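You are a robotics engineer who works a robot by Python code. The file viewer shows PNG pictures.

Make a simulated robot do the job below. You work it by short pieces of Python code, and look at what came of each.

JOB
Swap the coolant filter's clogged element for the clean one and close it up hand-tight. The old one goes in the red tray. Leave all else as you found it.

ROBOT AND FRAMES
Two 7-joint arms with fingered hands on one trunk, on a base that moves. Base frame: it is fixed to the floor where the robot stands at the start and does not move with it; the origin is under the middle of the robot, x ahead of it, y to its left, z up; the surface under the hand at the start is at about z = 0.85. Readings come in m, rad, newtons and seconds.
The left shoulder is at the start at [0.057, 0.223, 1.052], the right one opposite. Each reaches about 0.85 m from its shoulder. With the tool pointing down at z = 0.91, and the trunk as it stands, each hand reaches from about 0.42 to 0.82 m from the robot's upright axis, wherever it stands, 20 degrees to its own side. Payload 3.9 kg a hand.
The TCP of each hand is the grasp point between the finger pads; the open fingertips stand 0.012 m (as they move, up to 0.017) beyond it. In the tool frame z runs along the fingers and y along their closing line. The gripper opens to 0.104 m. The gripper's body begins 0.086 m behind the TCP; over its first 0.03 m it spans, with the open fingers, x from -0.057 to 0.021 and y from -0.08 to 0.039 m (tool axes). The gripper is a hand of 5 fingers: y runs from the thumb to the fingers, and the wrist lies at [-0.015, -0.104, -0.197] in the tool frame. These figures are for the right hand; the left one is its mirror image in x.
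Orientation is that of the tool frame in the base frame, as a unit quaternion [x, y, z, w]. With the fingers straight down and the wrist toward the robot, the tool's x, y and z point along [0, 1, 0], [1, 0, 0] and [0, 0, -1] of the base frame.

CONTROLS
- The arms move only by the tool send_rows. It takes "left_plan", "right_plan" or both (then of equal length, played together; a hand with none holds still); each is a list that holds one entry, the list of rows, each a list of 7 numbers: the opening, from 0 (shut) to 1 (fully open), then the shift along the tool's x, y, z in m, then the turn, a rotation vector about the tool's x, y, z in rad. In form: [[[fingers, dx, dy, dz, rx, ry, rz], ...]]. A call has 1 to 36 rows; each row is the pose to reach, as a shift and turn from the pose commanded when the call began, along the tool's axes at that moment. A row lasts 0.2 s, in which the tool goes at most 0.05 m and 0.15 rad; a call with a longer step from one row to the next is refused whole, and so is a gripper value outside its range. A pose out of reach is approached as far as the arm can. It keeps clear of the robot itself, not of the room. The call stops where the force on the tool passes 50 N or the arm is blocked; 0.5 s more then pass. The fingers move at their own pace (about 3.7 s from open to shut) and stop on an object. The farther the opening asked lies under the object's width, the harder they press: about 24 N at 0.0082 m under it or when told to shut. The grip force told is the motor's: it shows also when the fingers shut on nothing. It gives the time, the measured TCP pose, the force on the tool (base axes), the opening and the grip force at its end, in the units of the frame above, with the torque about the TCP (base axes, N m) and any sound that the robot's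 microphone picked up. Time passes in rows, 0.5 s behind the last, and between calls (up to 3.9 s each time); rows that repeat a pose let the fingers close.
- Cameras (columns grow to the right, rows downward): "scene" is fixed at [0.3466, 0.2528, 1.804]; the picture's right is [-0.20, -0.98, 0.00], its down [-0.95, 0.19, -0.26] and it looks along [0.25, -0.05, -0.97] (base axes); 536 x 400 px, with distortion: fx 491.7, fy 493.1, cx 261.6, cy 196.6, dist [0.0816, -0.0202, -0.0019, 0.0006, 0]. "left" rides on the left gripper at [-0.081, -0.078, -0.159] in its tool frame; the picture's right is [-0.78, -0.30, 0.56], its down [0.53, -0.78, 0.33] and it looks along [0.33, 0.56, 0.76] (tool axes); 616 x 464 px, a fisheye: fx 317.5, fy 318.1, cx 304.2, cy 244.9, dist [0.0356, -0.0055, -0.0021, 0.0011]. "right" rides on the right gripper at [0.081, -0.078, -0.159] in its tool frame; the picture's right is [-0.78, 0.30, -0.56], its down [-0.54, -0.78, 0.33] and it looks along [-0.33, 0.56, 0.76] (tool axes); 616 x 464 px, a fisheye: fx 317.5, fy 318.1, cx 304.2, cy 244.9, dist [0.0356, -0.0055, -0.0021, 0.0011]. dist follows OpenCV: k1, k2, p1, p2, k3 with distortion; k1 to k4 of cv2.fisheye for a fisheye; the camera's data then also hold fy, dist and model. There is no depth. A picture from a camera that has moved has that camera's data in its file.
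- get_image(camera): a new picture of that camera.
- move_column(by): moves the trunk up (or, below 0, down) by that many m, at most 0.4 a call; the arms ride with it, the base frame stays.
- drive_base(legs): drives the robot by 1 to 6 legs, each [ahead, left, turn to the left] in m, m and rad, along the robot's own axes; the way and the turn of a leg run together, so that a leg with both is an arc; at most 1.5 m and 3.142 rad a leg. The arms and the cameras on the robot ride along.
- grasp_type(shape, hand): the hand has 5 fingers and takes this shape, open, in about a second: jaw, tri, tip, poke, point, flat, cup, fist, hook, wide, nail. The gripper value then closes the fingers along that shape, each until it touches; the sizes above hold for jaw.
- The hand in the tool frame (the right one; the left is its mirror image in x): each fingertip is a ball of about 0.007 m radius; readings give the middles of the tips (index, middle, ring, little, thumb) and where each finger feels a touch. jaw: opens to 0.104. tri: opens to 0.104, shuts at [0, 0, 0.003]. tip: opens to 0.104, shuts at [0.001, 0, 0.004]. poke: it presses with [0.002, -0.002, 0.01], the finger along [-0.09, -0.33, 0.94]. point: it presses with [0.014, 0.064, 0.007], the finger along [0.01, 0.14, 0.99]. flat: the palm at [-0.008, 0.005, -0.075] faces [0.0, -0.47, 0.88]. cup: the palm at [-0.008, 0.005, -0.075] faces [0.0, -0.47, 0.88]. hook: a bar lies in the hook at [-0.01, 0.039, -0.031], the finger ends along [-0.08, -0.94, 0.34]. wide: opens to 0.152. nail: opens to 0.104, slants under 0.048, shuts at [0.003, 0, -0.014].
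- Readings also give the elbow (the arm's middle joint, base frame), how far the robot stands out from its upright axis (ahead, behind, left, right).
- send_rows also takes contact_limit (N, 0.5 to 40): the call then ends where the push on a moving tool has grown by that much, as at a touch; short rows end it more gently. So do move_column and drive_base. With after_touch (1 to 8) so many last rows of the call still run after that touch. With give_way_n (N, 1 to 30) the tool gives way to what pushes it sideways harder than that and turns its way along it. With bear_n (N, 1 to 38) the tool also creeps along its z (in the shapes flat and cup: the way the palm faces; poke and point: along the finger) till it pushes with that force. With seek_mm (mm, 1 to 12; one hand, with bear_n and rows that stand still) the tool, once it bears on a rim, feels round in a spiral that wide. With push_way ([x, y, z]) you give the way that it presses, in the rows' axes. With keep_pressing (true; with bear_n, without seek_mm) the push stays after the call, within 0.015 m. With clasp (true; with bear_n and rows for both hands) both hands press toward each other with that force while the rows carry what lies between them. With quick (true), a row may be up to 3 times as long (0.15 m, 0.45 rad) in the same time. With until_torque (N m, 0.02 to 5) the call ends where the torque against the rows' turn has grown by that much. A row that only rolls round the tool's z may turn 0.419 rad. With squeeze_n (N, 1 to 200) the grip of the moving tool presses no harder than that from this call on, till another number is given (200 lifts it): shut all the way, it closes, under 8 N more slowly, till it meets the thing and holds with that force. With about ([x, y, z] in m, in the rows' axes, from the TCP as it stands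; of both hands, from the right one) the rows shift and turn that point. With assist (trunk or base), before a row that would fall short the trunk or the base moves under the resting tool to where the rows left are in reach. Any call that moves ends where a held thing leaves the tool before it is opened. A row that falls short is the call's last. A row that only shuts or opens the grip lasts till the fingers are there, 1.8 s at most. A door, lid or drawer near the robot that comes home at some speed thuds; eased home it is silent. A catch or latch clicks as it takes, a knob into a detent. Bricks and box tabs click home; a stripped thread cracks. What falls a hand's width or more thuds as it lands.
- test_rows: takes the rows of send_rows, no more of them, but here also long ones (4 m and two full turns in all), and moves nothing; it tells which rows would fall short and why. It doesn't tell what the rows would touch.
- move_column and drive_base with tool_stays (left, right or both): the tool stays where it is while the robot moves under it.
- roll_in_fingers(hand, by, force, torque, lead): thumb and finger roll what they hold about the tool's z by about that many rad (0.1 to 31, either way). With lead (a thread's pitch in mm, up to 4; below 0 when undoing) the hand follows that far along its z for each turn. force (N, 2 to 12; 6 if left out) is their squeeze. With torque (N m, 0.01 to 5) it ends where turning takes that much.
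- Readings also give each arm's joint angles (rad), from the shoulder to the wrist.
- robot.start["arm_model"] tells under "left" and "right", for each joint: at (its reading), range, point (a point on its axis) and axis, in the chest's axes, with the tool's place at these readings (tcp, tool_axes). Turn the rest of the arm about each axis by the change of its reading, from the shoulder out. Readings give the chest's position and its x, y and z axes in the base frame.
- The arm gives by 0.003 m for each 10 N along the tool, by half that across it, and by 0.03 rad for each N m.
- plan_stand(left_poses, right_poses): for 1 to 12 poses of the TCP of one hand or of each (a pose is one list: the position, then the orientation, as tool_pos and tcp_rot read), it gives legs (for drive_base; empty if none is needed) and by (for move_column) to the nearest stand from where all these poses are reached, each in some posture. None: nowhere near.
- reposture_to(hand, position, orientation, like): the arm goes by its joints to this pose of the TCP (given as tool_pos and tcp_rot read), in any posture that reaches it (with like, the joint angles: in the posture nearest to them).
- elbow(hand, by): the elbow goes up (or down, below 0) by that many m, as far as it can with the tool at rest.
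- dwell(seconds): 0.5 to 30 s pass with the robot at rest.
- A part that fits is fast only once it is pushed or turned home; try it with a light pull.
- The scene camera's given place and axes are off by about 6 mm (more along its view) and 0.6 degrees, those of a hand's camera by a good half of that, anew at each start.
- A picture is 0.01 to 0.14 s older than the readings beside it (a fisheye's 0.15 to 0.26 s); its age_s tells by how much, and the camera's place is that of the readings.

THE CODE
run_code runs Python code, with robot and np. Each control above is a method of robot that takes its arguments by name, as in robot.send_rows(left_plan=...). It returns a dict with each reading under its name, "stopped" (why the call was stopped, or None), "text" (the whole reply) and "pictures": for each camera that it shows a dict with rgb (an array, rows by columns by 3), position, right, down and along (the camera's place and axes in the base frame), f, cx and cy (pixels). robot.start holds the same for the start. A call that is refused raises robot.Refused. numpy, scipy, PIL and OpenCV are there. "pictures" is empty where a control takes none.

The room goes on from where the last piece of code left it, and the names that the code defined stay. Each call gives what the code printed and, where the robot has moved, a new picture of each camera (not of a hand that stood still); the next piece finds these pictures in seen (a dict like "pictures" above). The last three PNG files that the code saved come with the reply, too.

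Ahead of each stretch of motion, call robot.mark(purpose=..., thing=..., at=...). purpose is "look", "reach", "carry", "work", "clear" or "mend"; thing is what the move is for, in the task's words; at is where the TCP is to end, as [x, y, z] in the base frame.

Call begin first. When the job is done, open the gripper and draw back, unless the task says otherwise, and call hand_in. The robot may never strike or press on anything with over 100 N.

Request:
begin()

```text
The code runs in /workdir/runs/start0.
time_s: 0.0
left_tool_pos: [0.3341, 0.3634, 1.1075]
left_tcp_rot: [0.708, 0.706, -0.001, 0.0]
left_force: [0.2, 0.9, 0.9]
left_torque: [0.0, 0.0, 0.05]
left_finger_gap: 0.1035
left_grip_force: 0.2
left_shape: jaw
left_fingertips: [[-0.0054, 0.0579, 0.0027], [0.0106, 0.0597, 0.0034], [0.0289, 0.0597, 0.0002], [0.043, 0.0569, -0.0197], [0.0001, -0.0596, 0.003]]
left_joint angles: [0.721, 1.92, 0.232, 2.122, 1.936, -1.503, 0.593]
left_elbow: [0.0133, 0.5292, 1.1595]
right_tool_pos: [0.43, 0.0692, 1.1414]
right_tcp_rot: [0.707, 0.708, 0.0, 0.001]
right_force: [-0.7, -0.1, 0.2]
right_torque: [0.0, -0.02, 0.0]
right_finger_gap: 0.1035
right_grip_force: 0.0
right_shape: jaw
right_fingertips: [[0.006, 0.058, 0.0029], [-0.0107, 0.0595, 0.0043], [-0.0279, 0.0596, -0.0004], [-0.0425, 0.0571, -0.019], [0.0002, -0.0599, 0.0015]]
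right_joint angles: [2.379, 0.108, -1.354, 1.545, -1.58, 1.785, -1.705]
right_elbow: [0.3167, -0.2389, 1.2537]
trunk travel left (down, up): [-0.176, 0.215]
robot x, y, heading: [-0.0043, 0.0007, -0.001]
stands out: [0.507, 0.424, 0.609, 0.298]
chest position: [0.0174, 0.0021, 1.0581]
chest axes: [[0.9862, -0.0003, -0.1654], [0.0, 1.0, -0.0021], [0.1654, 0.002, 0.9862]]
at 0 s; pictures: scene, right, left
```

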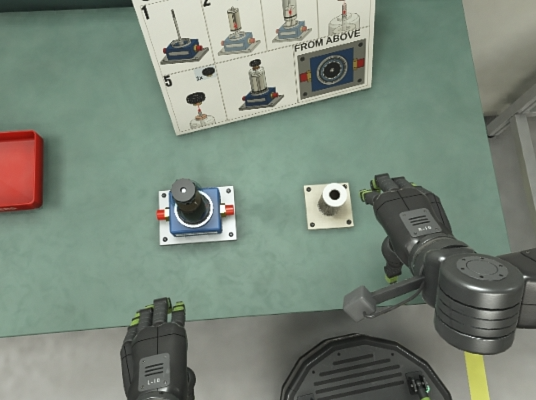

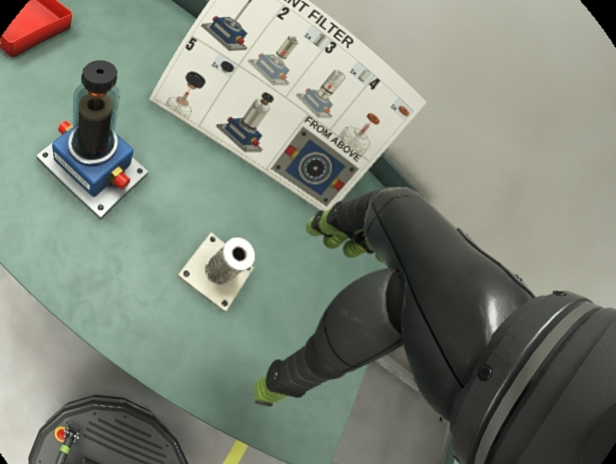

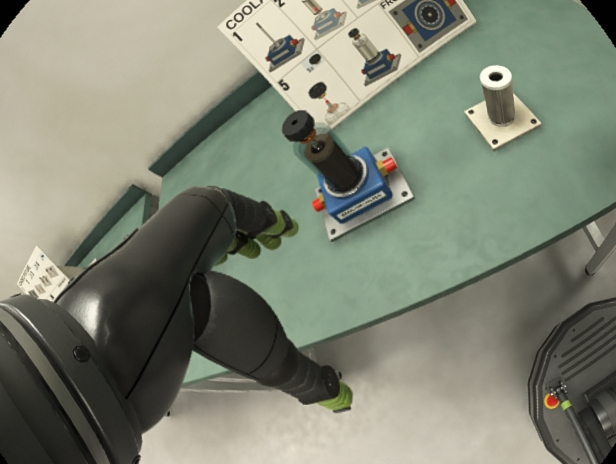

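```python
import cv2, json
from PIL import Image
P=robot.start['pictures']
for k,v in P.items():
    print(k,{a:(b if a!='rgb' else b.shape) for a,b in v.items()})
def crop(p,box,s,name):
    im=Image.fromarray(p['rgb'] if isinstance(p,dict) else p).crop(box)
    im=im.resize((int(im.width*s),int(im.height*s)),Image.LANCZOS); im.save(name)
crop(P['scene'],(120,0,390,140),5,'a.png')
crop(P['right'],(140,0,440,220),4.5,'b.png')
crop(P['left'],(210,0,560,250),4,'c.png')
print({k:v for k,v in robot.start.items() if k not in('pictures',)})
```

```text
scene {'position': array([0.3466, 0.2528, 1.804 ]), 'right': array([-0.2004, -0.9797,  0.    ]), 'down': array([-0.9471,  0.1937, -0.256 ]), 'along': array([ 0.2509, -0.0513, -0.9667]), 'f': 491.7, 'cx': 261.6, 'cy': 196.6, 'fy': 493.1, 'dist': array([ 0.0816, -0.0202, -0.0019,  0.0006,  0.    ]), 'model': 'radial', 'age_s': 0.104, 'rgb': (400, 536, 3)}
right {'position': array([0.3521, 0.1508, 1.2997]), 'right': array([ 0.2941, -0.7764,  0.5574]), 'down': array([-0.777 , -0.5338, -0.3335]), 'along': array([ 0.5564, -0.3349, -0.7604]), 'f': 317.5, 'cx': 304.2, 'cy': 244.9, 'fy': 318.1, 'dist': array([ 0.0356, -0.0055, -0.0021,  0.0011]), 'model': 'fisheye', 'age_s': 0.239, 'rgb': (464, 616, 3)}
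left {'position': array([0.2565, 0.2825, 1.2665]), 'right': array([-0.297 , -0.7764, -0.5559]), 'down': array([-0.777 ,  0.5349, -0.3318]), 'along': array([ 0.555 ,  0.3334, -0.7621]), 'f': 317.5, 'cx': 304.2, 'cy': 244.9, 'fy': 318.1, 'dist': array([ 0.0356, -0.0055, -0.0021,  0.0011]), 'model': 'fisheye', 'age_s': 0.189, 'rgb': (464, 616, 3)}
{'stopped': None, 'text': 'time_s: 0.0\nleft_tool_pos: [0.3341, 0.3634, 1.1075]\nleft_tcp_rot: [0.708, 0.706, -0.001, 0.0]\nleft_force: [0.2, 0.9, 0.9]\nleft_torque: [0.0, 0.0, 0.05]\nleft_finger_gap: 0.1035\nleft_grip_force: 0.2\nleft_shape: jaw\nleft_fingertips: [[-0.0054, 0.0579, 0.0027], [0.0106, 0.0597, 0.0034], [0.0289, 0.0597, 0.0002], [0.043, 0.0569, -0.0197], [0.0001, -0.0596, 0.003]]\nleft_joint angles: [0.721, 1.92, 0.232, 2.122, 1.936, -1.503, 0.593]\nleft_elbow: [0.0133, 0.5292, 1.1595]\nright_tool_pos: [0.43, 0.0692, 1.1414]\nright_tcp_rot: [0.707, 0.708, 0.0, 0.001]\nright_force: [-0.7, -0.1, 0.2]\nright_torque: [0.0, -0.02, 0.0]\nright_finger_gap: 0.1035\nright_grip_force: 0.0\nright_shape: jaw\nright_fingertips: [[0.006, 0.058, 0.0029], [-0.0107, 0.0595, 0.0043], [-0.0279, 0.0596, -0.0004], [-0.0425, 0.0571, -0.019], [0.0002, -0.0599, 0.0015]]\nright_joint angles: [2.379, 0.108, -1.354, 1.545, -1.58, 1.785, -1.705]\nright_elbow: [0.3167, -0.2389, 1.2537]\ntrunk travel left (down, up): [-0.176, 0.215]\nrobot x, y, heading: [-0.0043, 0.0007, -0.001]\nstands out: [0.507, 0.424, 0.609, 0.298]\nchest position: [0.0174, 0.0021, 1.0581]\nchest axes: [[0.9862, -0.0003, -0.1654], [0.0, 1.0, -0.0021], [0.1654, 0.002, 0.9862]]', 'time_s': 0.0, 'left_tool_pos': [0.3341, 0.3634, 1.1075], 'left_tcp_rot': [0.708, 0.706, -0.001, 0.0], 'left_force': [0.2, 0.9, 0.9], 'left_torque': [0.0, 0.0, 0.05], 'left_finger_gap': 0.1035, 'left_grip_force':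 0.2, 'left_shape': 'jaw', 'left_fingertips': [[-0.0054, 0.0579, 0.0027], [0.0106, 0.0597, 0.0034], [0.0289, 0.0597, 0.0002], [0.043, 0.0569, -0.0197], [0.0001, -0.0596, 0.003]], 'left_joint angles': [0.721, 1.92, 0.232, 2.122, 1.936, -1.503, 0.593], 'left_elbow': [0.0133, 0.5292, 1.1595], 'right_tool_pos': [0.43, 0.0692, 1.1414], 'right_tcp_rot': [0.707, 0.708, 0.0, 0.001], 'right_force': [-0.7, -0.1, 0.2], 'right_torque': [0.0, -0.02, 0.0], 'right_finger_gap': 0.1035, 'right_grip_force': 0.0, 'right_shape': 'jaw', 'right_fingertips': [[0.006, 0.058, 0.0029], [-0.0107, 0.0595, 0.0043], [-0.0279, 0.0596, -0.0004], [-0.0425, 0.0571, -0.019], [0.0002, -0.0599, 0.0015]], 'right_joint angles': [2.379, 0.108, -1.354, 1.545, -1.58, 1.785, -1.705], 'right_elbow': [0.3167, -0.2389, 1.2537], 'trunk travel left (down, up)': [-0.176, 0.215], 'robot x, y, heading': [-0.0043, 0.0007, -0.001], 'stands out': [0.507, 0.424, 0.609, 0.298], 'chest position': [0.0174, 0.0021, 1.0581], 'chest axes': [[0.9862, -0.0003, -0.1654], [0.0, 1.0, -0.0021], [0.1654, 0.002, 0.9862]], 'arm_model': {'left': {'at': [0.72117, 1.91899, 0.23213, 2.12215, 1.93592, -1.50203, 0.59324], 'range': [[-1.15192, 2.96706], [-0.40143, 2.56563], [-2.56563, 2.56563], [0.03491, 2.51327], [-2.86234, 2.86234], [-2.00713, 2.00713], [-3.00197, 3.00197]], 'point': [[0.0392, 0.1514, 0.0008], [0.0392, 0.2209, 0.001], [0.017, 0.3132, 0.0264], [-0.023, 0.527, 0.1016], [0.0392, 0.488, 0.1678], [0.1665, 0.3728, 0.281], [0.2064, 0.3729, 0.2431]], 'axis': [[0.0003, -1.0, -0.002], [0.7507, -0.0011, 0.6607], [0.2258, -0.9394, -0.2581], [0.777, 0.3335, -0.534], [-0.6189, 0.5601, -0.5507], [-0.3853, -0.8274, -0.4086], [-0.7254, -0.002, 0.6883]], 'slides': [False, False, False, False, False, False, False], 'tcp': [0.302, 0.3583, 0.1037],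 'tool_axes': [[0.0007, 1.0, 0.0037], [0.9863, -0.0013, 0.1651], [0.1651, 0.0035, -0.9863]]}, 'right': {'at': [2.37836, 0.10734, -1.35438, 1.54409, -1.57952, 1.78547, -1.70606], 'range': [[-1.15192, 2.96706], [-0.40143, 2.56563], [-2.56563, 2.56563], [0.03491, 2.51327], [-2.86234, 2.86234], [-2.00713, 2.00713], [-3.00197, 3.00197]], 'point': [[0.0393, -0.1557, 0.0002], [0.0394, -0.2252, 0.0001], [0.1069, -0.2359, 0.0707], [0.2627, -0.2413, 0.24], [0.2702, -0.1504, 0.278], [0.2569, 0.0485, 0.3284], [0.2968, 0.0487, 0.2905]], 'axis': [[0.0003, -1.0, -0.002], [0.7229, 0.0017, -0.6909], [0.687, -0.1084, 0.7186], [-0.7219, -0.2152, 0.6577], [-0.0649, 0.9673, 0.2452], [-0.6826, 0.1362, -0.718], [0.725, 0.003, -0.6887]], 'slides': [False, False, False, False, False, False, False], 'tcp': [0.3923, 0.0642, 0.1511], 'tool_axes': [[-0.0012, 1.0, 0.0031], [0.9864, 0.0007, 0.1646], [0.1646, 0.0032, -0.9864]]}}}
at 0 s; pictures: a.png, b.png, c.png
```

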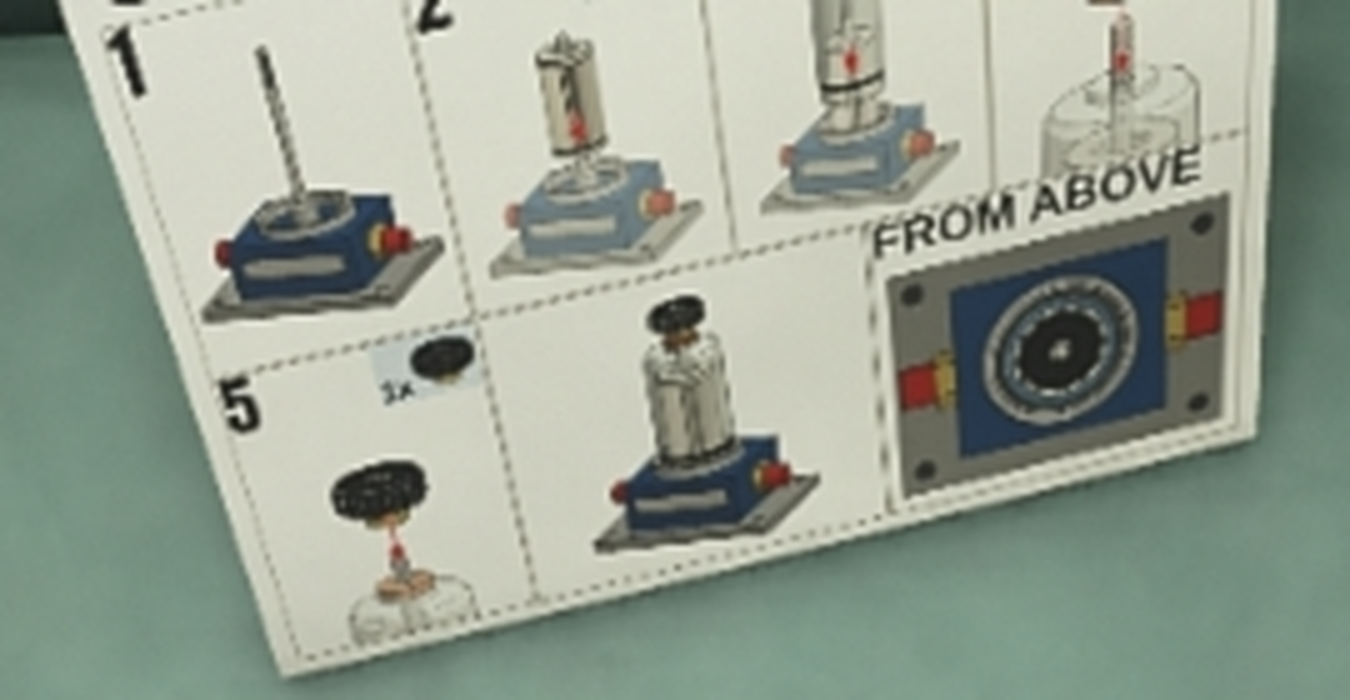

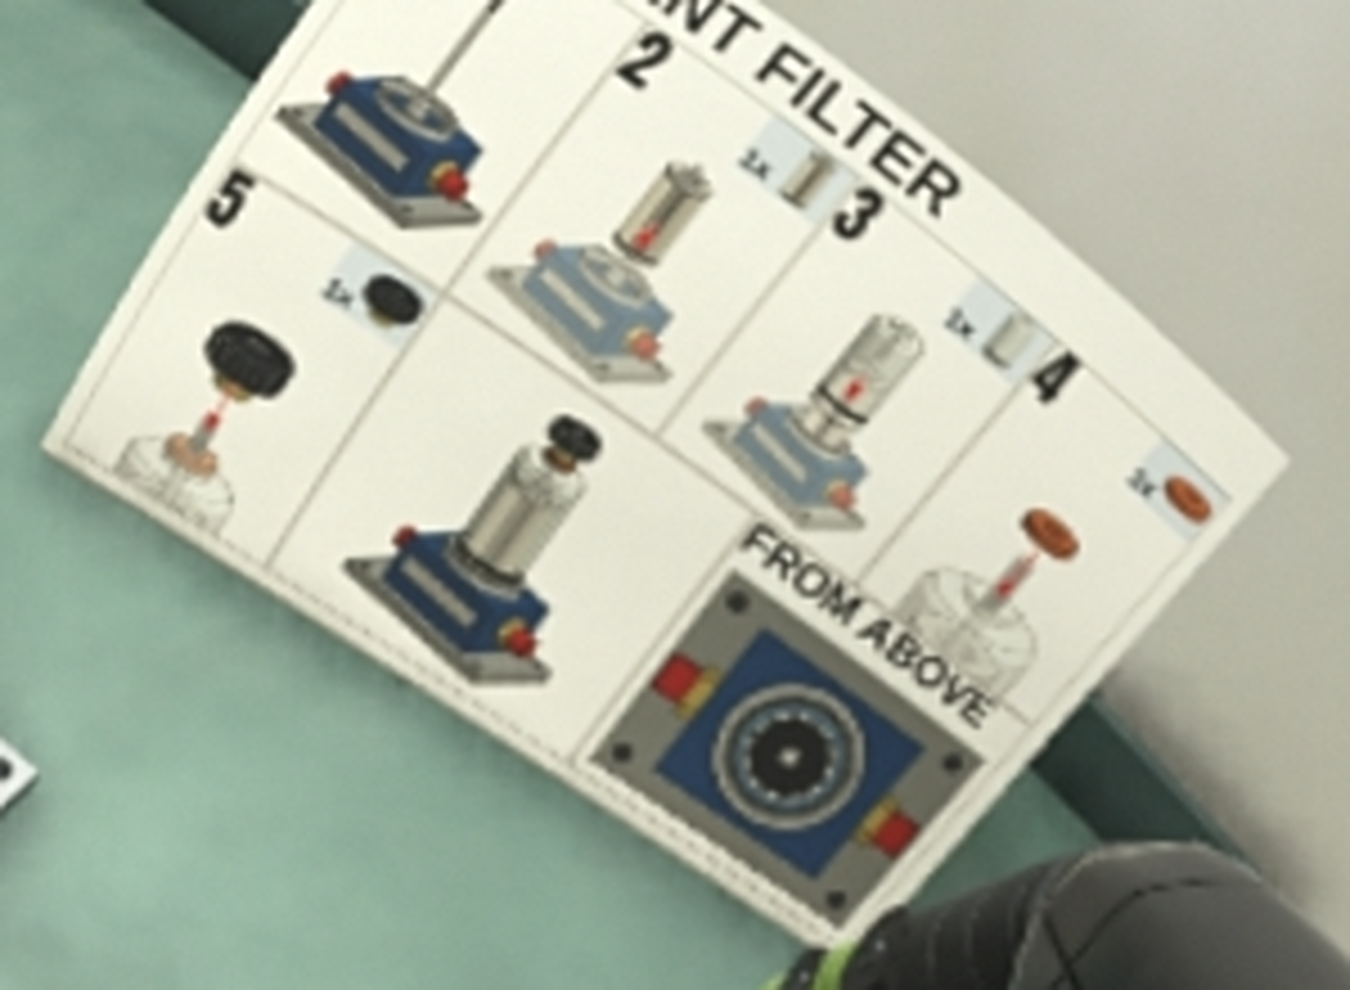

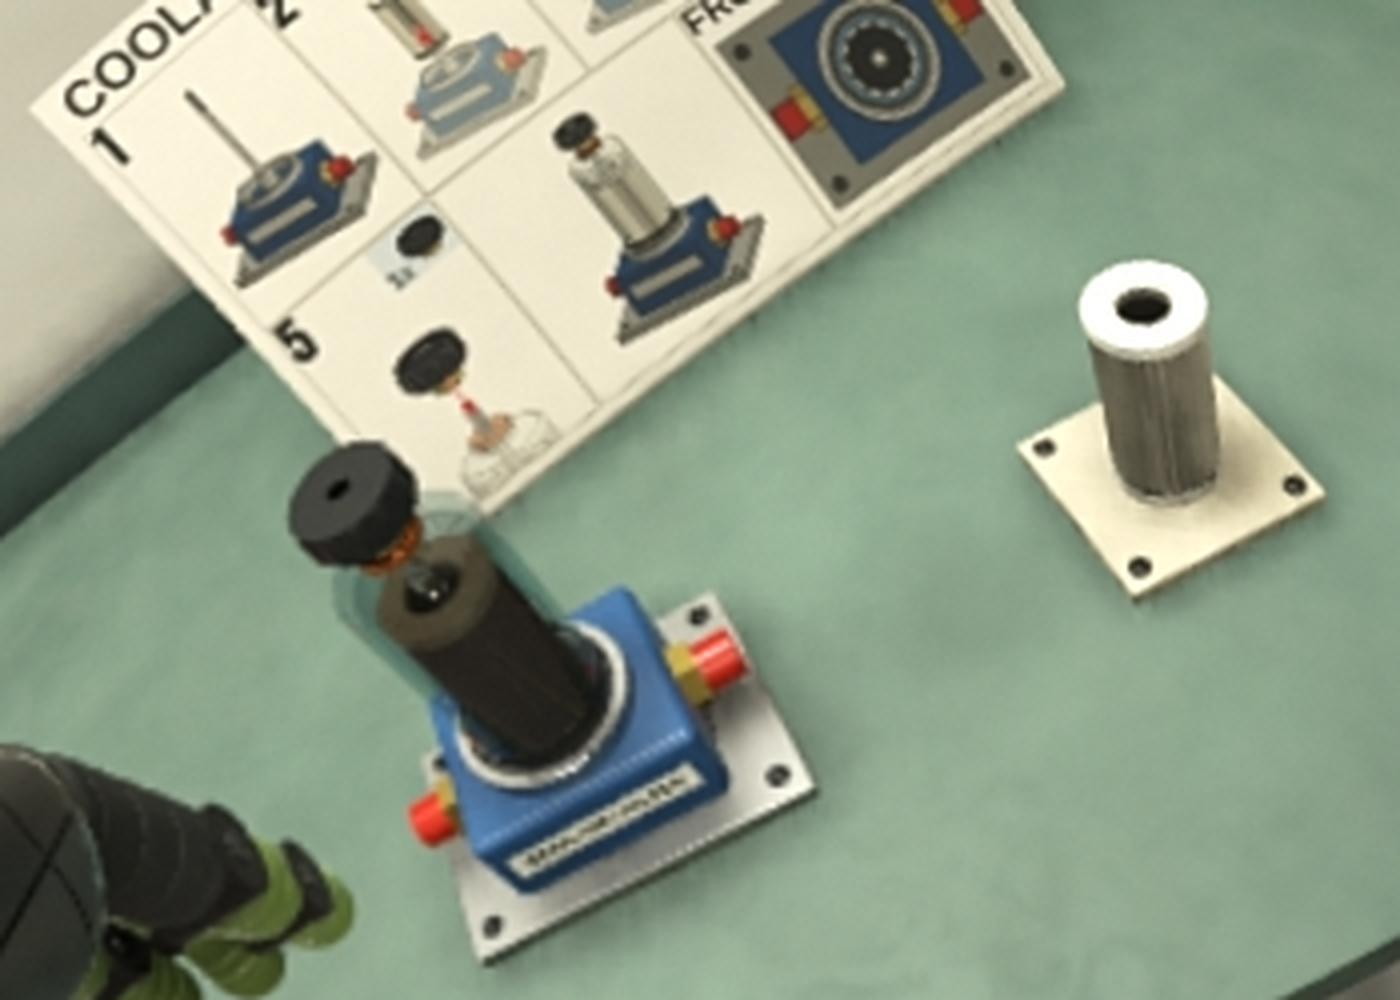

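```python
def avg(cam,n=6):
    ps=[robot.get_image(camera=cam) for _ in range(n)]
    p=ps[-1]['pictures'][cam] if 'pictures' in ps[-1] else ps[-1]
    q=dict(p); 
    q['rgb']=np.clip(np.mean([ (x['pictures'][cam] if 'pictures' in x else x)['rgb'].astype(float) for x in ps],0)+.5,0,255).astype(np.uint8)
    return q
A0={c:avg(c) for c in ('scene','right','left')}
from PIL import ImageDraw
def crop(p,box,s,name=None,grid=10,gamma=1.0,pts=None,lines=None):
    a=p['rgb'] if isinstance(p,dict) else p
    if gamma!=1: a=(255*(a/255.)**gamma).astype(np.uint8)
    im=Image.fromarray(a).crop(box)
    im=im.resize((int(im.width*s),int(im.height*s)),Image.BICUBIC)
    d=ImageDraw.Draw(im)
    f=lambda u,v:((u-box[0]+.5)*s,(v-box[1]+.5)*s)
    if grid:
        for u in range((box[0]//grid+1)*grid,box[2],grid):
            x=f(u,0)[0]; d.line([(x,0),(x,8)],fill=(255,255,0)); d.text((x+2,8),str(u),fill=(255,255,0))
        for v in range((box[1]//grid+1)*grid,box[3],grid):
            y=f(0,v)[1]; d.line([(0,y),(8,y)],fill=(255,255,0)); d.text((10,y-5),str(v),fill=(255,255,0))
    for q in (pts if pts is not None else []):
        x,y=f(*q); d.ellipse([x-1.5,y-1.5,x+1.5,y+1.5],fill=(255,0,255))
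    for L in (lines or []):
        d.line([f(*q) for q in L],fill=(255,0,255),width=1)
    if name: im.save(name)
    return im
crop(A0['scene'],(145,165,250,255),11,'a.png',gamma=.7)
crop(A0['right'],(30,50,160,220),7,'b.png',gamma=.7)
crop(A0['left'],(270,100,420,245),8,'c.png',gamma=.7)
r=robot.get_image(camera='scene'); print(r.keys(), r.get('time_s'))
```

```text
dict_keys(['stopped', 'text', 'taken', 'pictures']) None
at 0 s; pictures: a.png, b.png, c.png
```

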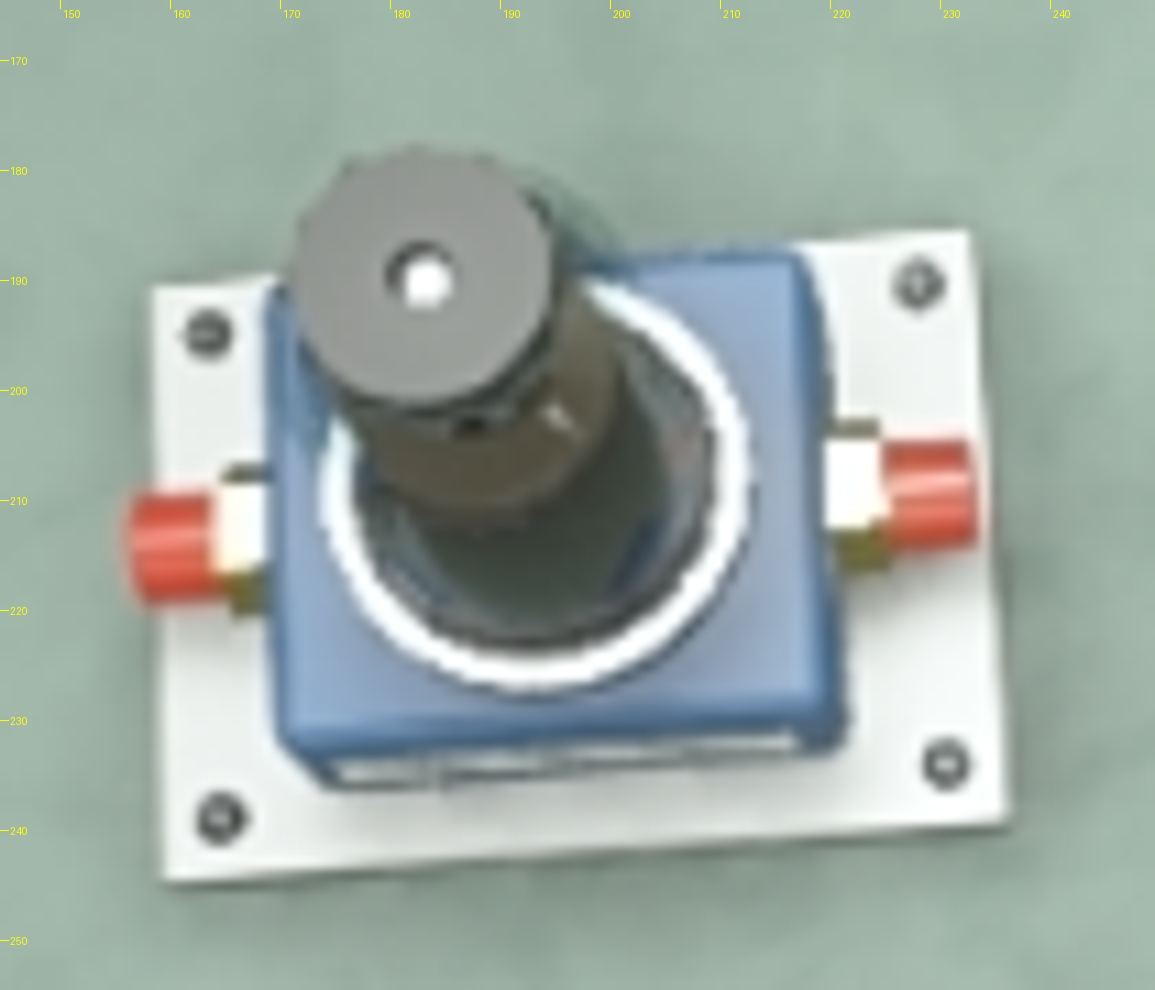

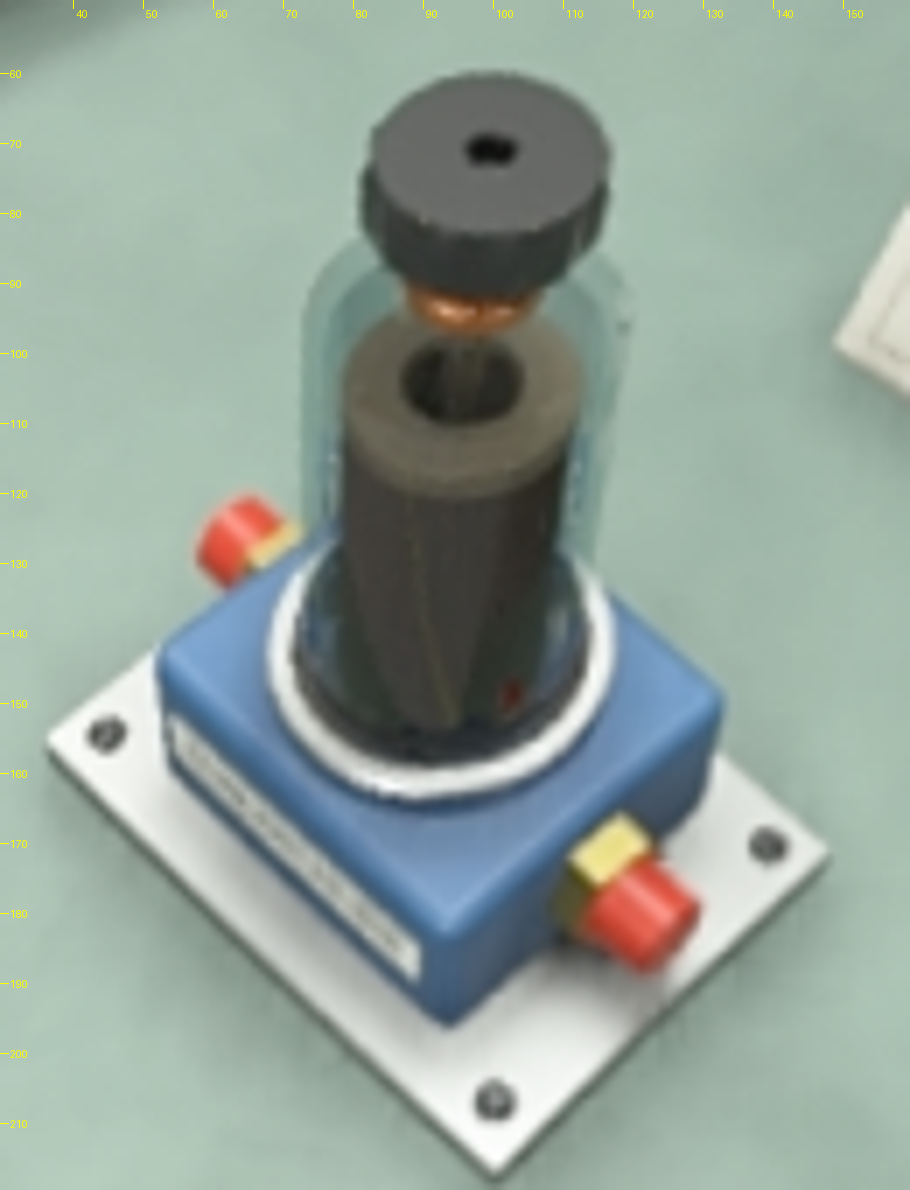

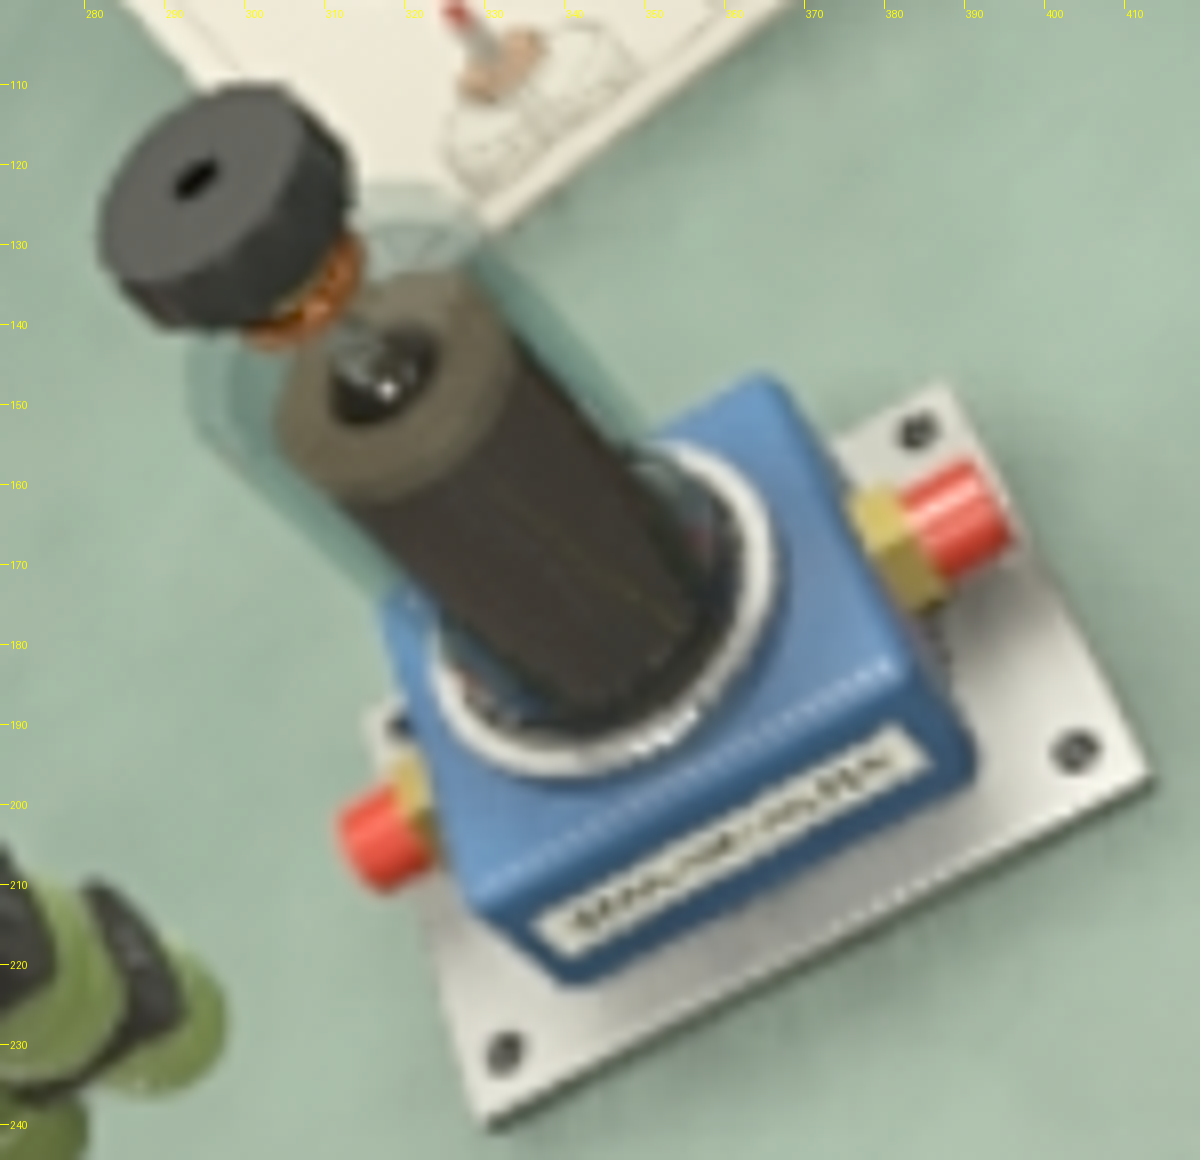

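```python
from scipy.spatial.transform import Rotation as Rot
from scipy.optimize import least_squares
np.set_printoptions(precision=4,suppress=True,linewidth=160)
def camR(p):
    M=np.array([p['right'],p['down'],p['along']],float).T
    U,_,V=np.linalg.svd(M); return U@V
def Kof(p): return np.array([[p['f'],0,p['cx']],[0,p['fy'],p['cy']],[0,0,1.]])
def proj(p,X):
    X=np.atleast_2d(np.array(X,float)); c=(X-p['position'])@camR(p)
    d=p['dist']
    if p['model']=='fisheye':
        r=np.hypot(c[:,0],c[:,1]); th=np.arctan2(r,c[:,2])
        td=th*(1+d[0]*th**2+d[1]*th**4+d[2]*th**6+d[3]*th**8)
        x=c[:,0]/np.maximum(r,1e-12)*td; y=c[:,1]/np.maximum(r,1e-12)*td
    else:
        a=c[:,0]/c[:,2]; b=c[:,1]/c[:,2]; r2=a*a+b*b; k=1+d[0]*r2+d[1]*r2**2+d[4]*r2**3
        x=a*k+2*d[2]*a*b+d[3]*(r2+2*a*a); y=b*k+d[2]*(r2+2*b*b)+2*d[3]*a*b
    return np.c_[p['f']*x+p['cx'],p['fy']*y+p['cy']]
def ray(p,uv):
    u=np.array(uv,float).reshape(-1,1,2)
    if p['model']=='fisheye': n=cv2.fisheye.undistortPoints(u,Kof(p),np.array(p['dist']))
    else: n=cv2.undistortPoints(u,Kof(p),np.array(p['dist']))
    v=np.c_[n.reshape(-1,2),np.ones(len(u))]@camR(p).T
    v/=np.linalg.norm(v,axis=1)[:,None]
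    return v[0] if np.ndim(uv)==1 else v
def onz(p,uv,z):
    d=ray(p,uv); 
    return p['position']+d*((z-p['position'][2])/d[...,2])[...,None]
def tri(obs):
    A=np.zeros((3,3));b=np.zeros(3)
    for p,uv in obs:
        d=ray(p,uv);M=np.eye(3)-np.outer(d,d);A+=M;b+=M@p['position']
    X=np.linalg.solve(A,b)
    return X,[ (proj(p,X)[0]-uv).round(1).tolist() for p,uv in obs]
crop(A0['scene'],(295,170,365,240),14,'a.png')
crop(A0['right'],(170,225,265,320),11,'b.png')
crop(A0['left'],(455,55,550,155),11,'c.png')
S,Rr,L=A0['scene'],A0['right'],A0['left']
print(tri([(S,(182.6,189.4)),(Rr,(99.5,70.9)),(L,(293.9,121.8))]))
print(tri([(S,(230.6,234)),(Rr,(100.1,206.8)),(L,(403.9,193.3))]))
print(tri([(S,(228,190.3)),(Rr,(139.2,170.3)),(L,(384,153.4))]))
print(tri([(S,(164.7,238.9)),(Rr,(44.8,154.4)),(L,(332.6,231))]))
```

```text
(array([0.5823, 0.3346, 1.0385]), [[0.1, 0.1], [0.2, -2.4], [1.8, 0.8]])
(array([0.532 , 0.277 , 0.8491]), [[0.1, 0.1], [0.0, -1.2], [0.9, 0.4]])
(array([0.6201, 0.2656, 0.8506]), [[0.1, 0.1], [0.2, -1.3], [0.9, 0.5]])
(array([0.5482, 0.4057, 0.8498]), [[-0.3, 0.2], [-0.1, -1.5], [1.6, 0.2]])
at 0 s; pictures: a.png, b.png, c.png
```

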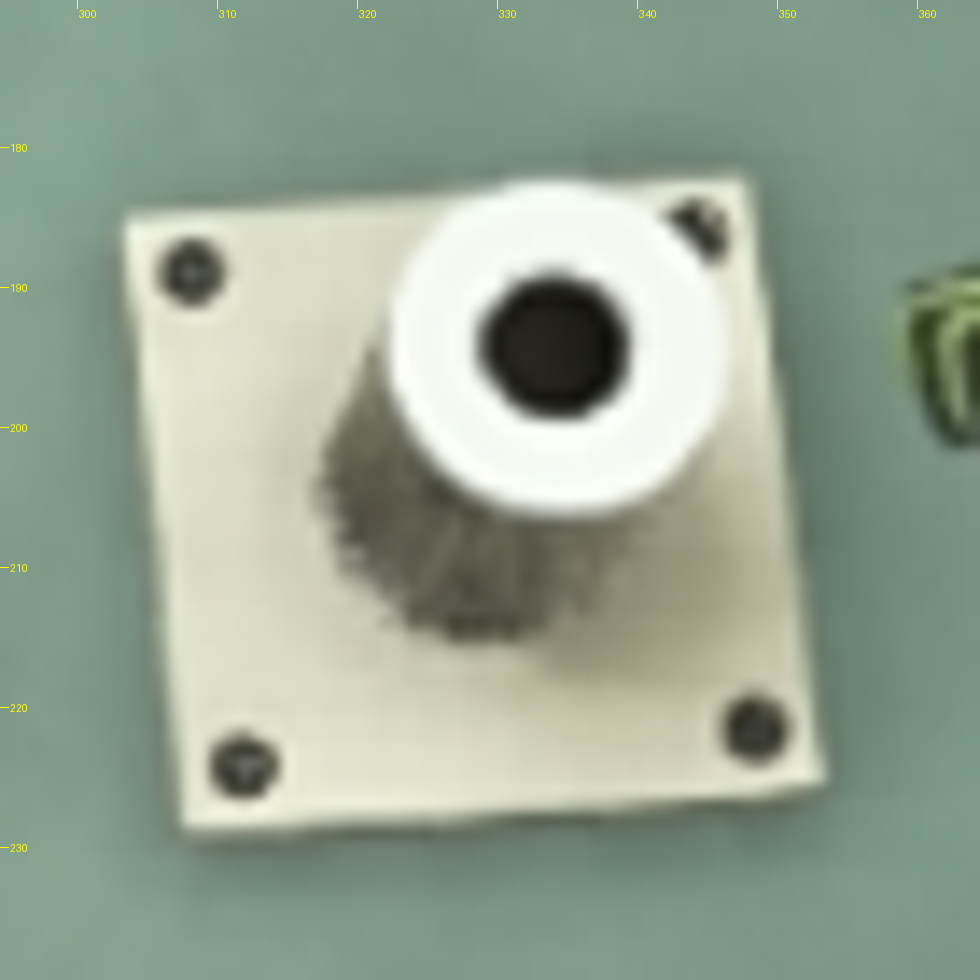

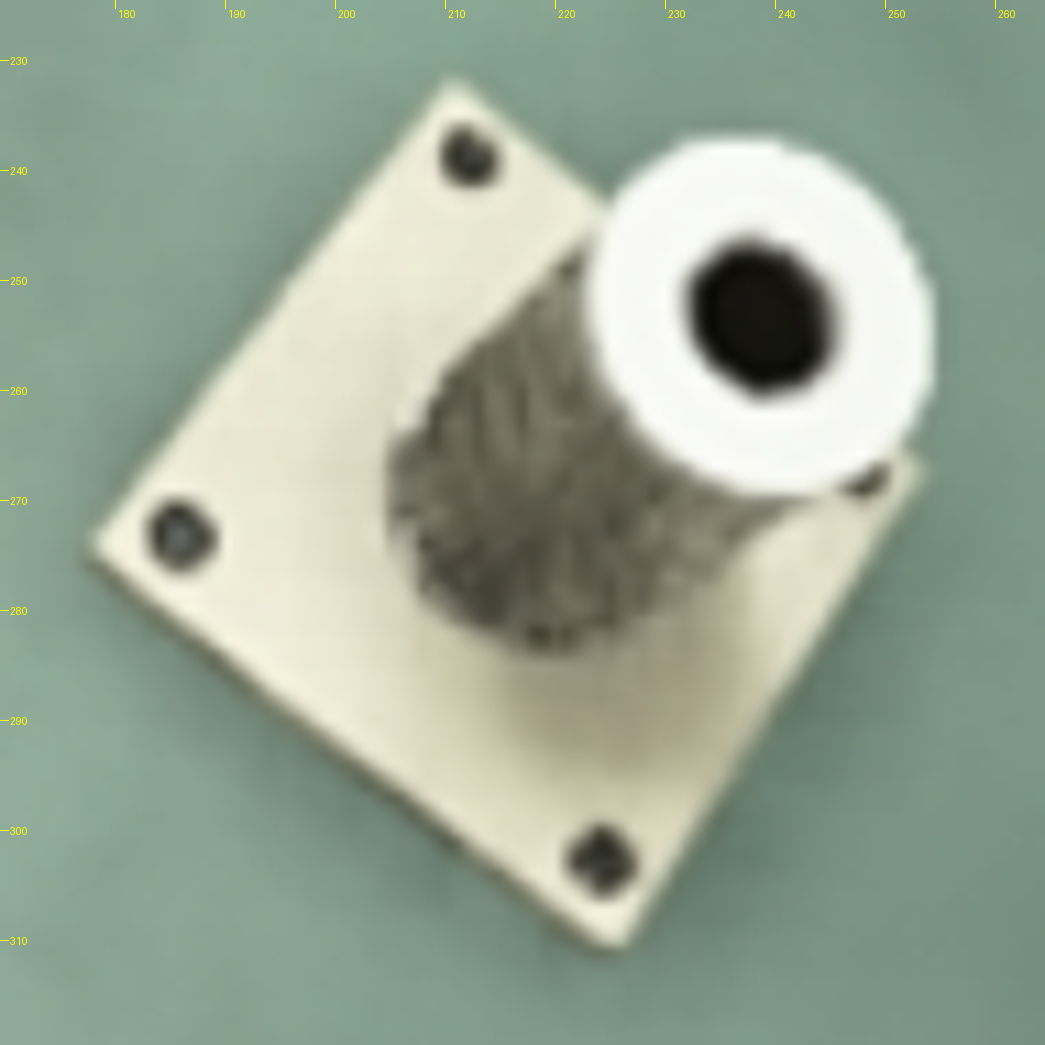

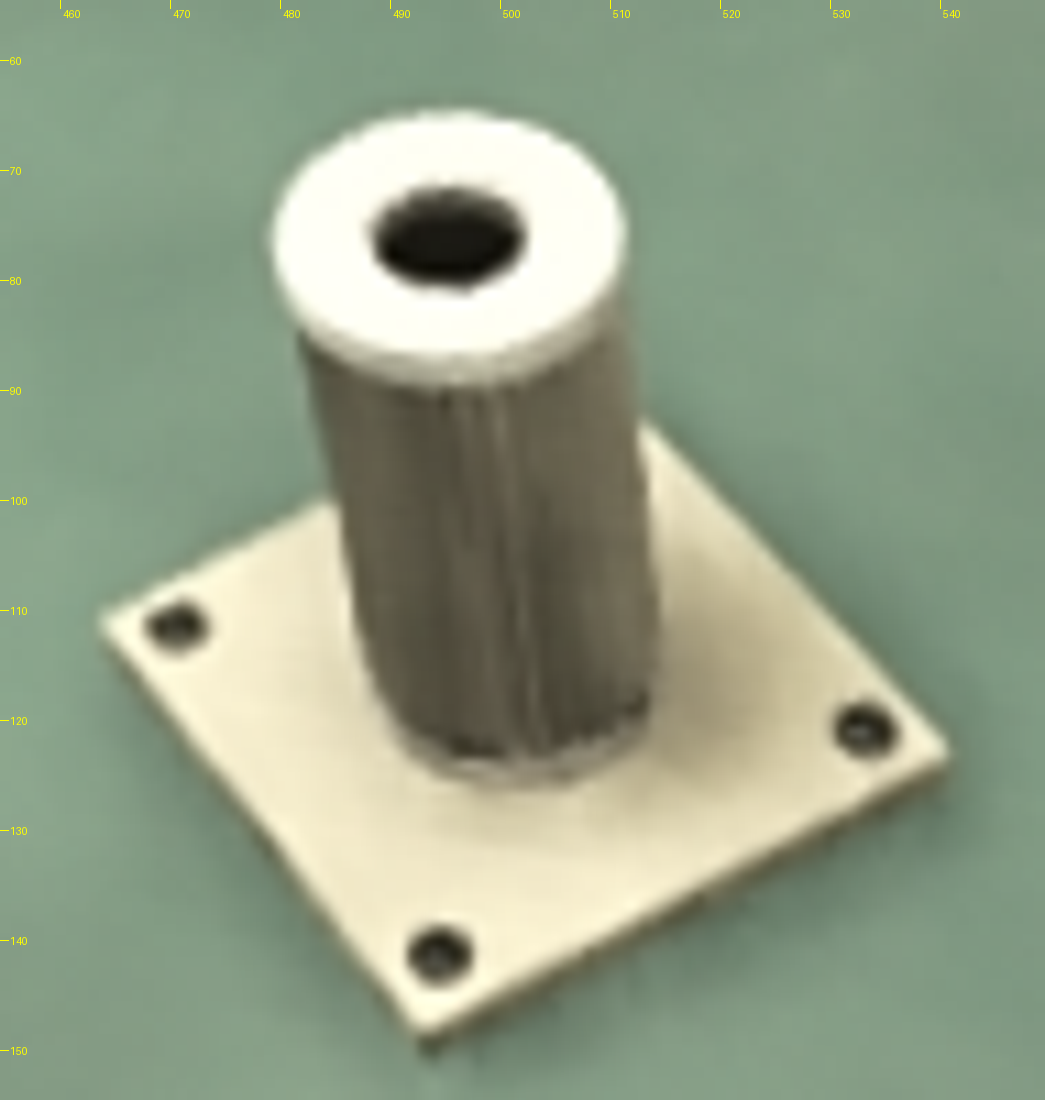

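```python
def blob(p,uv,r=5,dark=True):
    g=p['rgb'].astype(float).mean(2); s=8
    u,v=uv
    for it in range(2):
        x0,y0=int(round(u))-r-2,int(round(v))-r-2
        sub=cv2.resize(g[y0:y0+2*r+5,x0:x0+2*r+5],None,fx=s,fy=s,interpolation=cv2.INTER_CUBIC)
        yy,xx=np.mgrid[:sub.shape[0],:sub.shape[1]]; X=(xx+.5)/s-.5+x0;Y=(yy+.5)/s-.5+y0
        m=np.hypot(X-u,Y-v)<r
        if not dark: sub=-sub
        lo,hi=np.percentile(sub[m],5),np.percentile(sub[m],90)
        b=((sub<lo+.42*(hi-lo))&m)
        from scipy import ndimage as ni
        b=ni.binary_fill_holes(b); lab,n=ni.label(b)
        k=1+np.argmax([ (lab==i+1).sum() for i in range(n)]); b=lab==k
        u,v=X[b].mean(),Y[b].mean()
    return (round(u,2),round(v,2))
PICS={'S0':('scene',S),'R0':('right',Rr),'L0':('left',L)}
OBS=[]
def add(pic,name,uv,r=None,sig=.25):
    if r: uv=blob(PICS[pic][1],uv,r)
    OBS.append((pic,name,np.array(uv,float),sig)); return uv
for pic,d in {'S0':dict(F1=(230.6,234),F2=(228,190.3),F3=(163.4,194.8),F4=(164.7,238.9),T1=(348.4,221.5),T3=(308.2,189),T4=(311.8,224.2)),
 'R0':dict(F1=(100.1,206.8),F2=(139.2,170.3),F4=(44.8,154.4),T1=(224.2,302.8),T3=(212.2,238.8),T4=(186,273.2)),
 'L0':dict(F1=(403.9,193.3),F2=(384,153.4),F4=(332.6,231),T1=(533.1,120.8),T3=(470.6,111.3),T4=(494.5,141.2))}.items():
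    for n,uv in d.items(): print(pic,n,uv,add(pic,n,uv,4))
for pic,uv in dict(S0=(334.1,194.2),R0=(238.7,253.4),L0=(495.3,76)).items(): print(add(pic,'Etop',uv,9))
for pic,uv in dict(S0=(182.6,189.4),R0=(99.5,70.9),L0=(293.9,121.8)).items(): add(pic,'Ktop',uv)
for pic,uv in dict(S0=(176.2,134.9),R0=(148.7,98.5),L0=(330.7,128.3)).items(): add(pic,'C1',uv,sig=.8)
for pic,uv in dict(S0=(371.5,87.2),L0=(476.3,20.8)).items(): add(pic,'C2',uv,sig=.8)
CORR={c:np.zeros(6) for c in('scene','right','left')}
def corr(p,cam,c=None):
    c=CORR[cam] if c is None else c
    R=camR(p); q=dict(p); q['position']=p['position']+R@c[:3]
    R2=R@Rot.from_rotvec(c[3:]).as_matrix(); q['right'],q['down'],q['along']=R2.T
    return q
LM={}
EXTRA=[]
FIX=[]  # (pic, X, uv, sig)
def BA(verbose=True):
    global PC
    names=sorted({o[1] for o in OBS}); cams=list(CORR); pics=[k for k in PICS if PICS[k][0]!='scene']
    for n in names:
        if n not in LM:
            ob=[(PICS[o[0]][1],o[2]) for o in OBS if o[1]==n]
            LM[n]=tri(ob)[0] if len(ob)>1 else onz(*ob[0],.85)
    def unpack(x):
        C={c:x[6*i:6*i+6] for i,c in enumerate(cams)}
        D={k:x[18+6*i:24+6*i] for i,k in enumerate(pics)}; o=18+6*len(pics)
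        X={n:x[o+3*i:o+3+3*i] for i,n in enumerate(names)}
        pc={k:corr(p,c,C[c]+D.get(k,0)) for k,(c,p) in PICS.items()}
        return C,D,X,pc
    def res(x):
        C,D,X,pc=unpack(x); r=[]
        for pic,n,uv,s in OBS: r+=list((proj(pc[pic],X[n])[0]-uv)/s)
        for pic,Y,uv,s in FIX: r+=list((proj(pc[pic],Y)[0]-uv)/s)
        for c in cams: r+=list(C[c]/(np.array([.004,.004,.006,.007,.007,.007]) if c=='scene' else np.array([.002,.002,.003,.004,.004,.004])))
        for k in pics: r+=list(D[k]/np.array([.0004]*3+[.0015]*3))
        for g in('F1','F2','F3'): r.append((X[g][2]-X['F4'][2])/.0001)
        for g in('T1','T3'): r.append((X[g][2]-X['T4'][2])/.0001)
        r.append((X['T1'][2]-X['F1'][2])/.0015)
        r+=list((X['F1']+X['F3']-X['F2']-X['F4'])[:2]/.0001)
        r+=list(((X['F2']+X['F4'])/2-X['Ktop'])[:2]/.0004)
        r+=list(((X['T1']+X['T3'])/2-X['Etop'])[:2]/.001)
        for f in EXTRA: r+=list(f(X))
        return np.array(r)
    x0=np.concatenate([CORR[c] for c in cams]+[np.zeros(6*len(pics))]+[LM[n] for n in names])
    s=least_squares(res,x0,x_scale=.001,loss='soft_l1',f_scale=2)
    C,D,X,PC=unpack(s.x); CORR.update(C); LM.update(X)
    sd=np.sqrt(np.diag(np.linalg.pinv(s.jac.T@s.jac)))[18+6*len(pics):].reshape(-1,3)
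    if verbose:
        print('cost',s.cost); 
        for c in cams: print(c,C[c])
        for n,e in zip(names,sd): print(n,X[n],e)
        for i,o in enumerate(OBS):
            e=s.fun[2*i:2*i+2]
            if abs(e).max()>2: print('  resid',o[:2],e*o[3])
BA()
```

```text
S0 F1 (230.6, 234) (np.float64(230.54), np.float64(234.03))
S0 F2 (228, 190.3) (np.float64(228.1), np.float64(190.47))
S0 F3 (163.4, 194.8) (np.float64(163.52), np.float64(194.94))
S0 F4 (164.7, 238.9) (np.float64(164.66), np.float64(238.96))
S0 T1 (348.4, 221.5) (np.float64(348.44), np.float64(221.58))
S0 T3 (308.2, 189) (np.float64(308.22), np.float64(188.99))
S0 T4 (311.8, 224.2) (np.float64(311.91), np.float64(224.3))
R0 F1 (100.1, 206.8) (np.float64(100.19), np.float64(206.98))
R0 F2 (139.2, 170.3) (np.float64(139.28), np.float64(170.42))
R0 F4 (44.8, 154.4) (np.float64(44.84), np.float64(154.5))
R0 T1 (224.2, 302.8) (np.float64(224.32), np.float64(302.71))
R0 T3 (212.2, 238.8) (np.float64(212.11), np.float64(238.97))
R0 T4 (186, 273.2) (np.float64(185.92), np.float64(273.22))
L0 F1 (403.9, 193.3) (np.float64(404.02), np.float64(193.48))
L0 F2 (384, 153.4) (np.float64(384.18), np.float64(153.62))
L0 F4 (332.6, 231) (np.float64(332.73), np.float64(231.12))
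L0 T1 (533.1, 120.8) (np.float64(533.17), np.float64(120.9))
L0 T3 (470.6, 111.3) (np.float64(470.66), np.float64(111.48))
L0 T4 (494.5, 141.2) (np.float64(494.5), np.float64(141.31))
(np.float64(334.19), np.float64(194.32))
(np.float64(238.67), np.float64(253.5))
(np.float64(495.31), np.float64(76.26))
cost 44.76735625758437
scene [-0.0011 -0.0001 -0.001  -0.0037  0.0028  0.0013]
right [ 0.0001 -0.0009 -0.0036 -0.0014 -0.0008  0.0019]
left [ 0.0018 -0.0001  0.0019 -0.0003  0.0017 -0.0037]
C1 [0.7458 0.3406 0.8648] [0.0068 0.0043 0.0088]
C2 [ 0.7759 -0.0724  0.8523] [0.0065 0.0047 0.0075]
Etop [0.5449 0.0757 0.9387] [0.0033 0.0025 0.005 ]
F1 [0.5269 0.2763 0.8569] [0.0032 0.0019 0.0059]
F2 [0.6144 0.265  0.8569] [0.004  0.002  0.0059]
F3 [0.6308 0.3919 0.8569] [0.0042 0.0026 0.0059]
F4 [0.5433 0.4032 0.8569] [0.0034 0.0026 0.0059]
Ktop [0.5788 0.334  1.0411] [0.0036 0.0021 0.004 ]
T1 [0.5046 0.0448 0.856 ] [0.003  0.0028 0.0059]
T3 [0.5851 0.1071 0.856 ] [0.0037 0.0023 0.0059]
T4 [0.5138 0.1163 0.856 ] [0.0031 0.0022 0.0059]
  resid ('S0', 'C1') [2.8631 0.4558]
  resid ('R0', 'C1') [ 2.0533 -0.2115]
  resid ('L0', 'C1') [-10.7194   5.5279]
at 0 s; pictures: none, as the robot has not moved
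```

```python
OBS[:]=[o for o in OBS if o[:2]!=('L0','C1')]
BA()
def circ(c,r,z,n=48): 
    t=np.linspace(0,2*np.pi,n); return np.c_[c[0]+r*np.cos(t),c[1]+r*np.sin(t),np.full(n,z)]
def sph(p,X,r):
    d=X-p['position']; d/=np.linalg.norm(d); a=np.cross(d,[0,0,1.]);a/=np.linalg.norm(a);b=np.cross(d,a)
    t=np.linspace(0,2*np.pi,30); return proj(p,X+r*(np.outer(np.cos(t),a)+np.outer(np.sin(t),b)))
def pose(r,h): return np.array(r[h+'_tool_pos']),Rot.from_quat(r[h+'_tcp_rot'])
def tips(r,h):
    p,R=pose(r,h); return p+R.apply(np.array(r[h+'_fingertips']))
st=robot.start
a=crop(PC['R0'],(235,185,395,420),4.5,lines=[sph(PC['R0'],t,.007) for t in tips(st,'right')],gamma=.7)
b=crop(PC['L0'],(210,185,370,420),4.5,lines=[sph(PC['L0'],t,.007) for t in tips(st,'left')],gamma=.7)
def side(ims,name):
    W=sum(i.width for i in ims);H=max(i.height for i in ims);o=Image.new('RGB',(W,H));x=0
    for i in ims:o.paste(i,(x,0));x+=i.width
    o.save(name)
side([a,b],'a.png')
ax=LM['Ktop'][:2]
print('old top',tri([(PC['R0'],(95.6,104.2)),(PC['L0'],(317.3,146.3))]))
print('ring',tri([(PC['R0'],(92.6,143)),(PC['L0'],(344.8,175.5)),(PC['S0'],(193.2,208.3))]))
model=[(.019,1.041),(.019,1.027),(.012,1.017),(.021,.9945),(.009,.9945),(.028,1.005),(.028,.91),(.036,.908)]
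a=crop(PC['R0'],(55,50,135,175),8,lines=[proj(PC['R0'],circ(ax,r,z)) for r,z in model],gamma=.7)
b=crop(PC['L0'],(275,100,375,205),8,lines=[proj(PC['L0'],circ(ax,r,z)) for r,z in model],gamma=.7)
side([a,b],'b.png')
e=LM['Etop']; m2=[(.021,e[2]),(.009,e[2]),(.021,.854)]
a=crop(PC['R0'],(190,225,265,300),9,lines=[proj(PC['R0'],circ(e,r,z)) for r,z in m2])
b=crop(PC['L0'],(465,55,540,135),9,lines=[proj(PC['L0'],circ(e,r,z)) for r,z in m2])
side([a,b],'c.png')
```

```text
cost 3.9847315782520143
scene [-0.0005  0.0003 -0.0009 -0.0035  0.0023  0.0005]
right [ 0.0003 -0.0008 -0.0036 -0.0012 -0.0011  0.0014]
left [ 0.0016 -0.      0.0023  0.0002  0.0026 -0.0034]
C1 [0.7521 0.3475 0.8542] [0.0063 0.0029 0.0078]
C2 [ 0.7758 -0.0725  0.8523] [0.0065 0.0046 0.0075]
Etop [0.5449 0.0757 0.9387] [0.0033 0.0024 0.0051]
F1 [0.5266 0.2761 0.8573] [0.0032 0.0019 0.0059]
F2 [0.6141 0.2649 0.8573] [0.004  0.0019 0.0059]
F3 [0.6304 0.3918 0.8573] [0.0042 0.0026 0.0059]
F4 [0.543  0.403  0.8573] [0.0034 0.0026 0.0059]
Ktop [0.5784 0.3338 1.0413] [0.0036 0.0021 0.004 ]
T1 [0.5045 0.0447 0.8562] [0.0031 0.0028 0.0059]
T3 [0.585  0.1071 0.8562] [0.0037 0.0023 0.0059]
T4 [0.5137 0.1162 0.8562] [0.0031 0.0022 0.0059]
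old top (array([0.5788, 0.334 , 0.9867]), [[-0.0, -0.2], [0.2, 0.1]])
ring (array([0.5789, 0.334 , 0.9074]), [[0.1, -0.6], [0.3, 0.4], [0.2, 0.0]])
at 0 s; pictures: a.png, b.png, c.png
```

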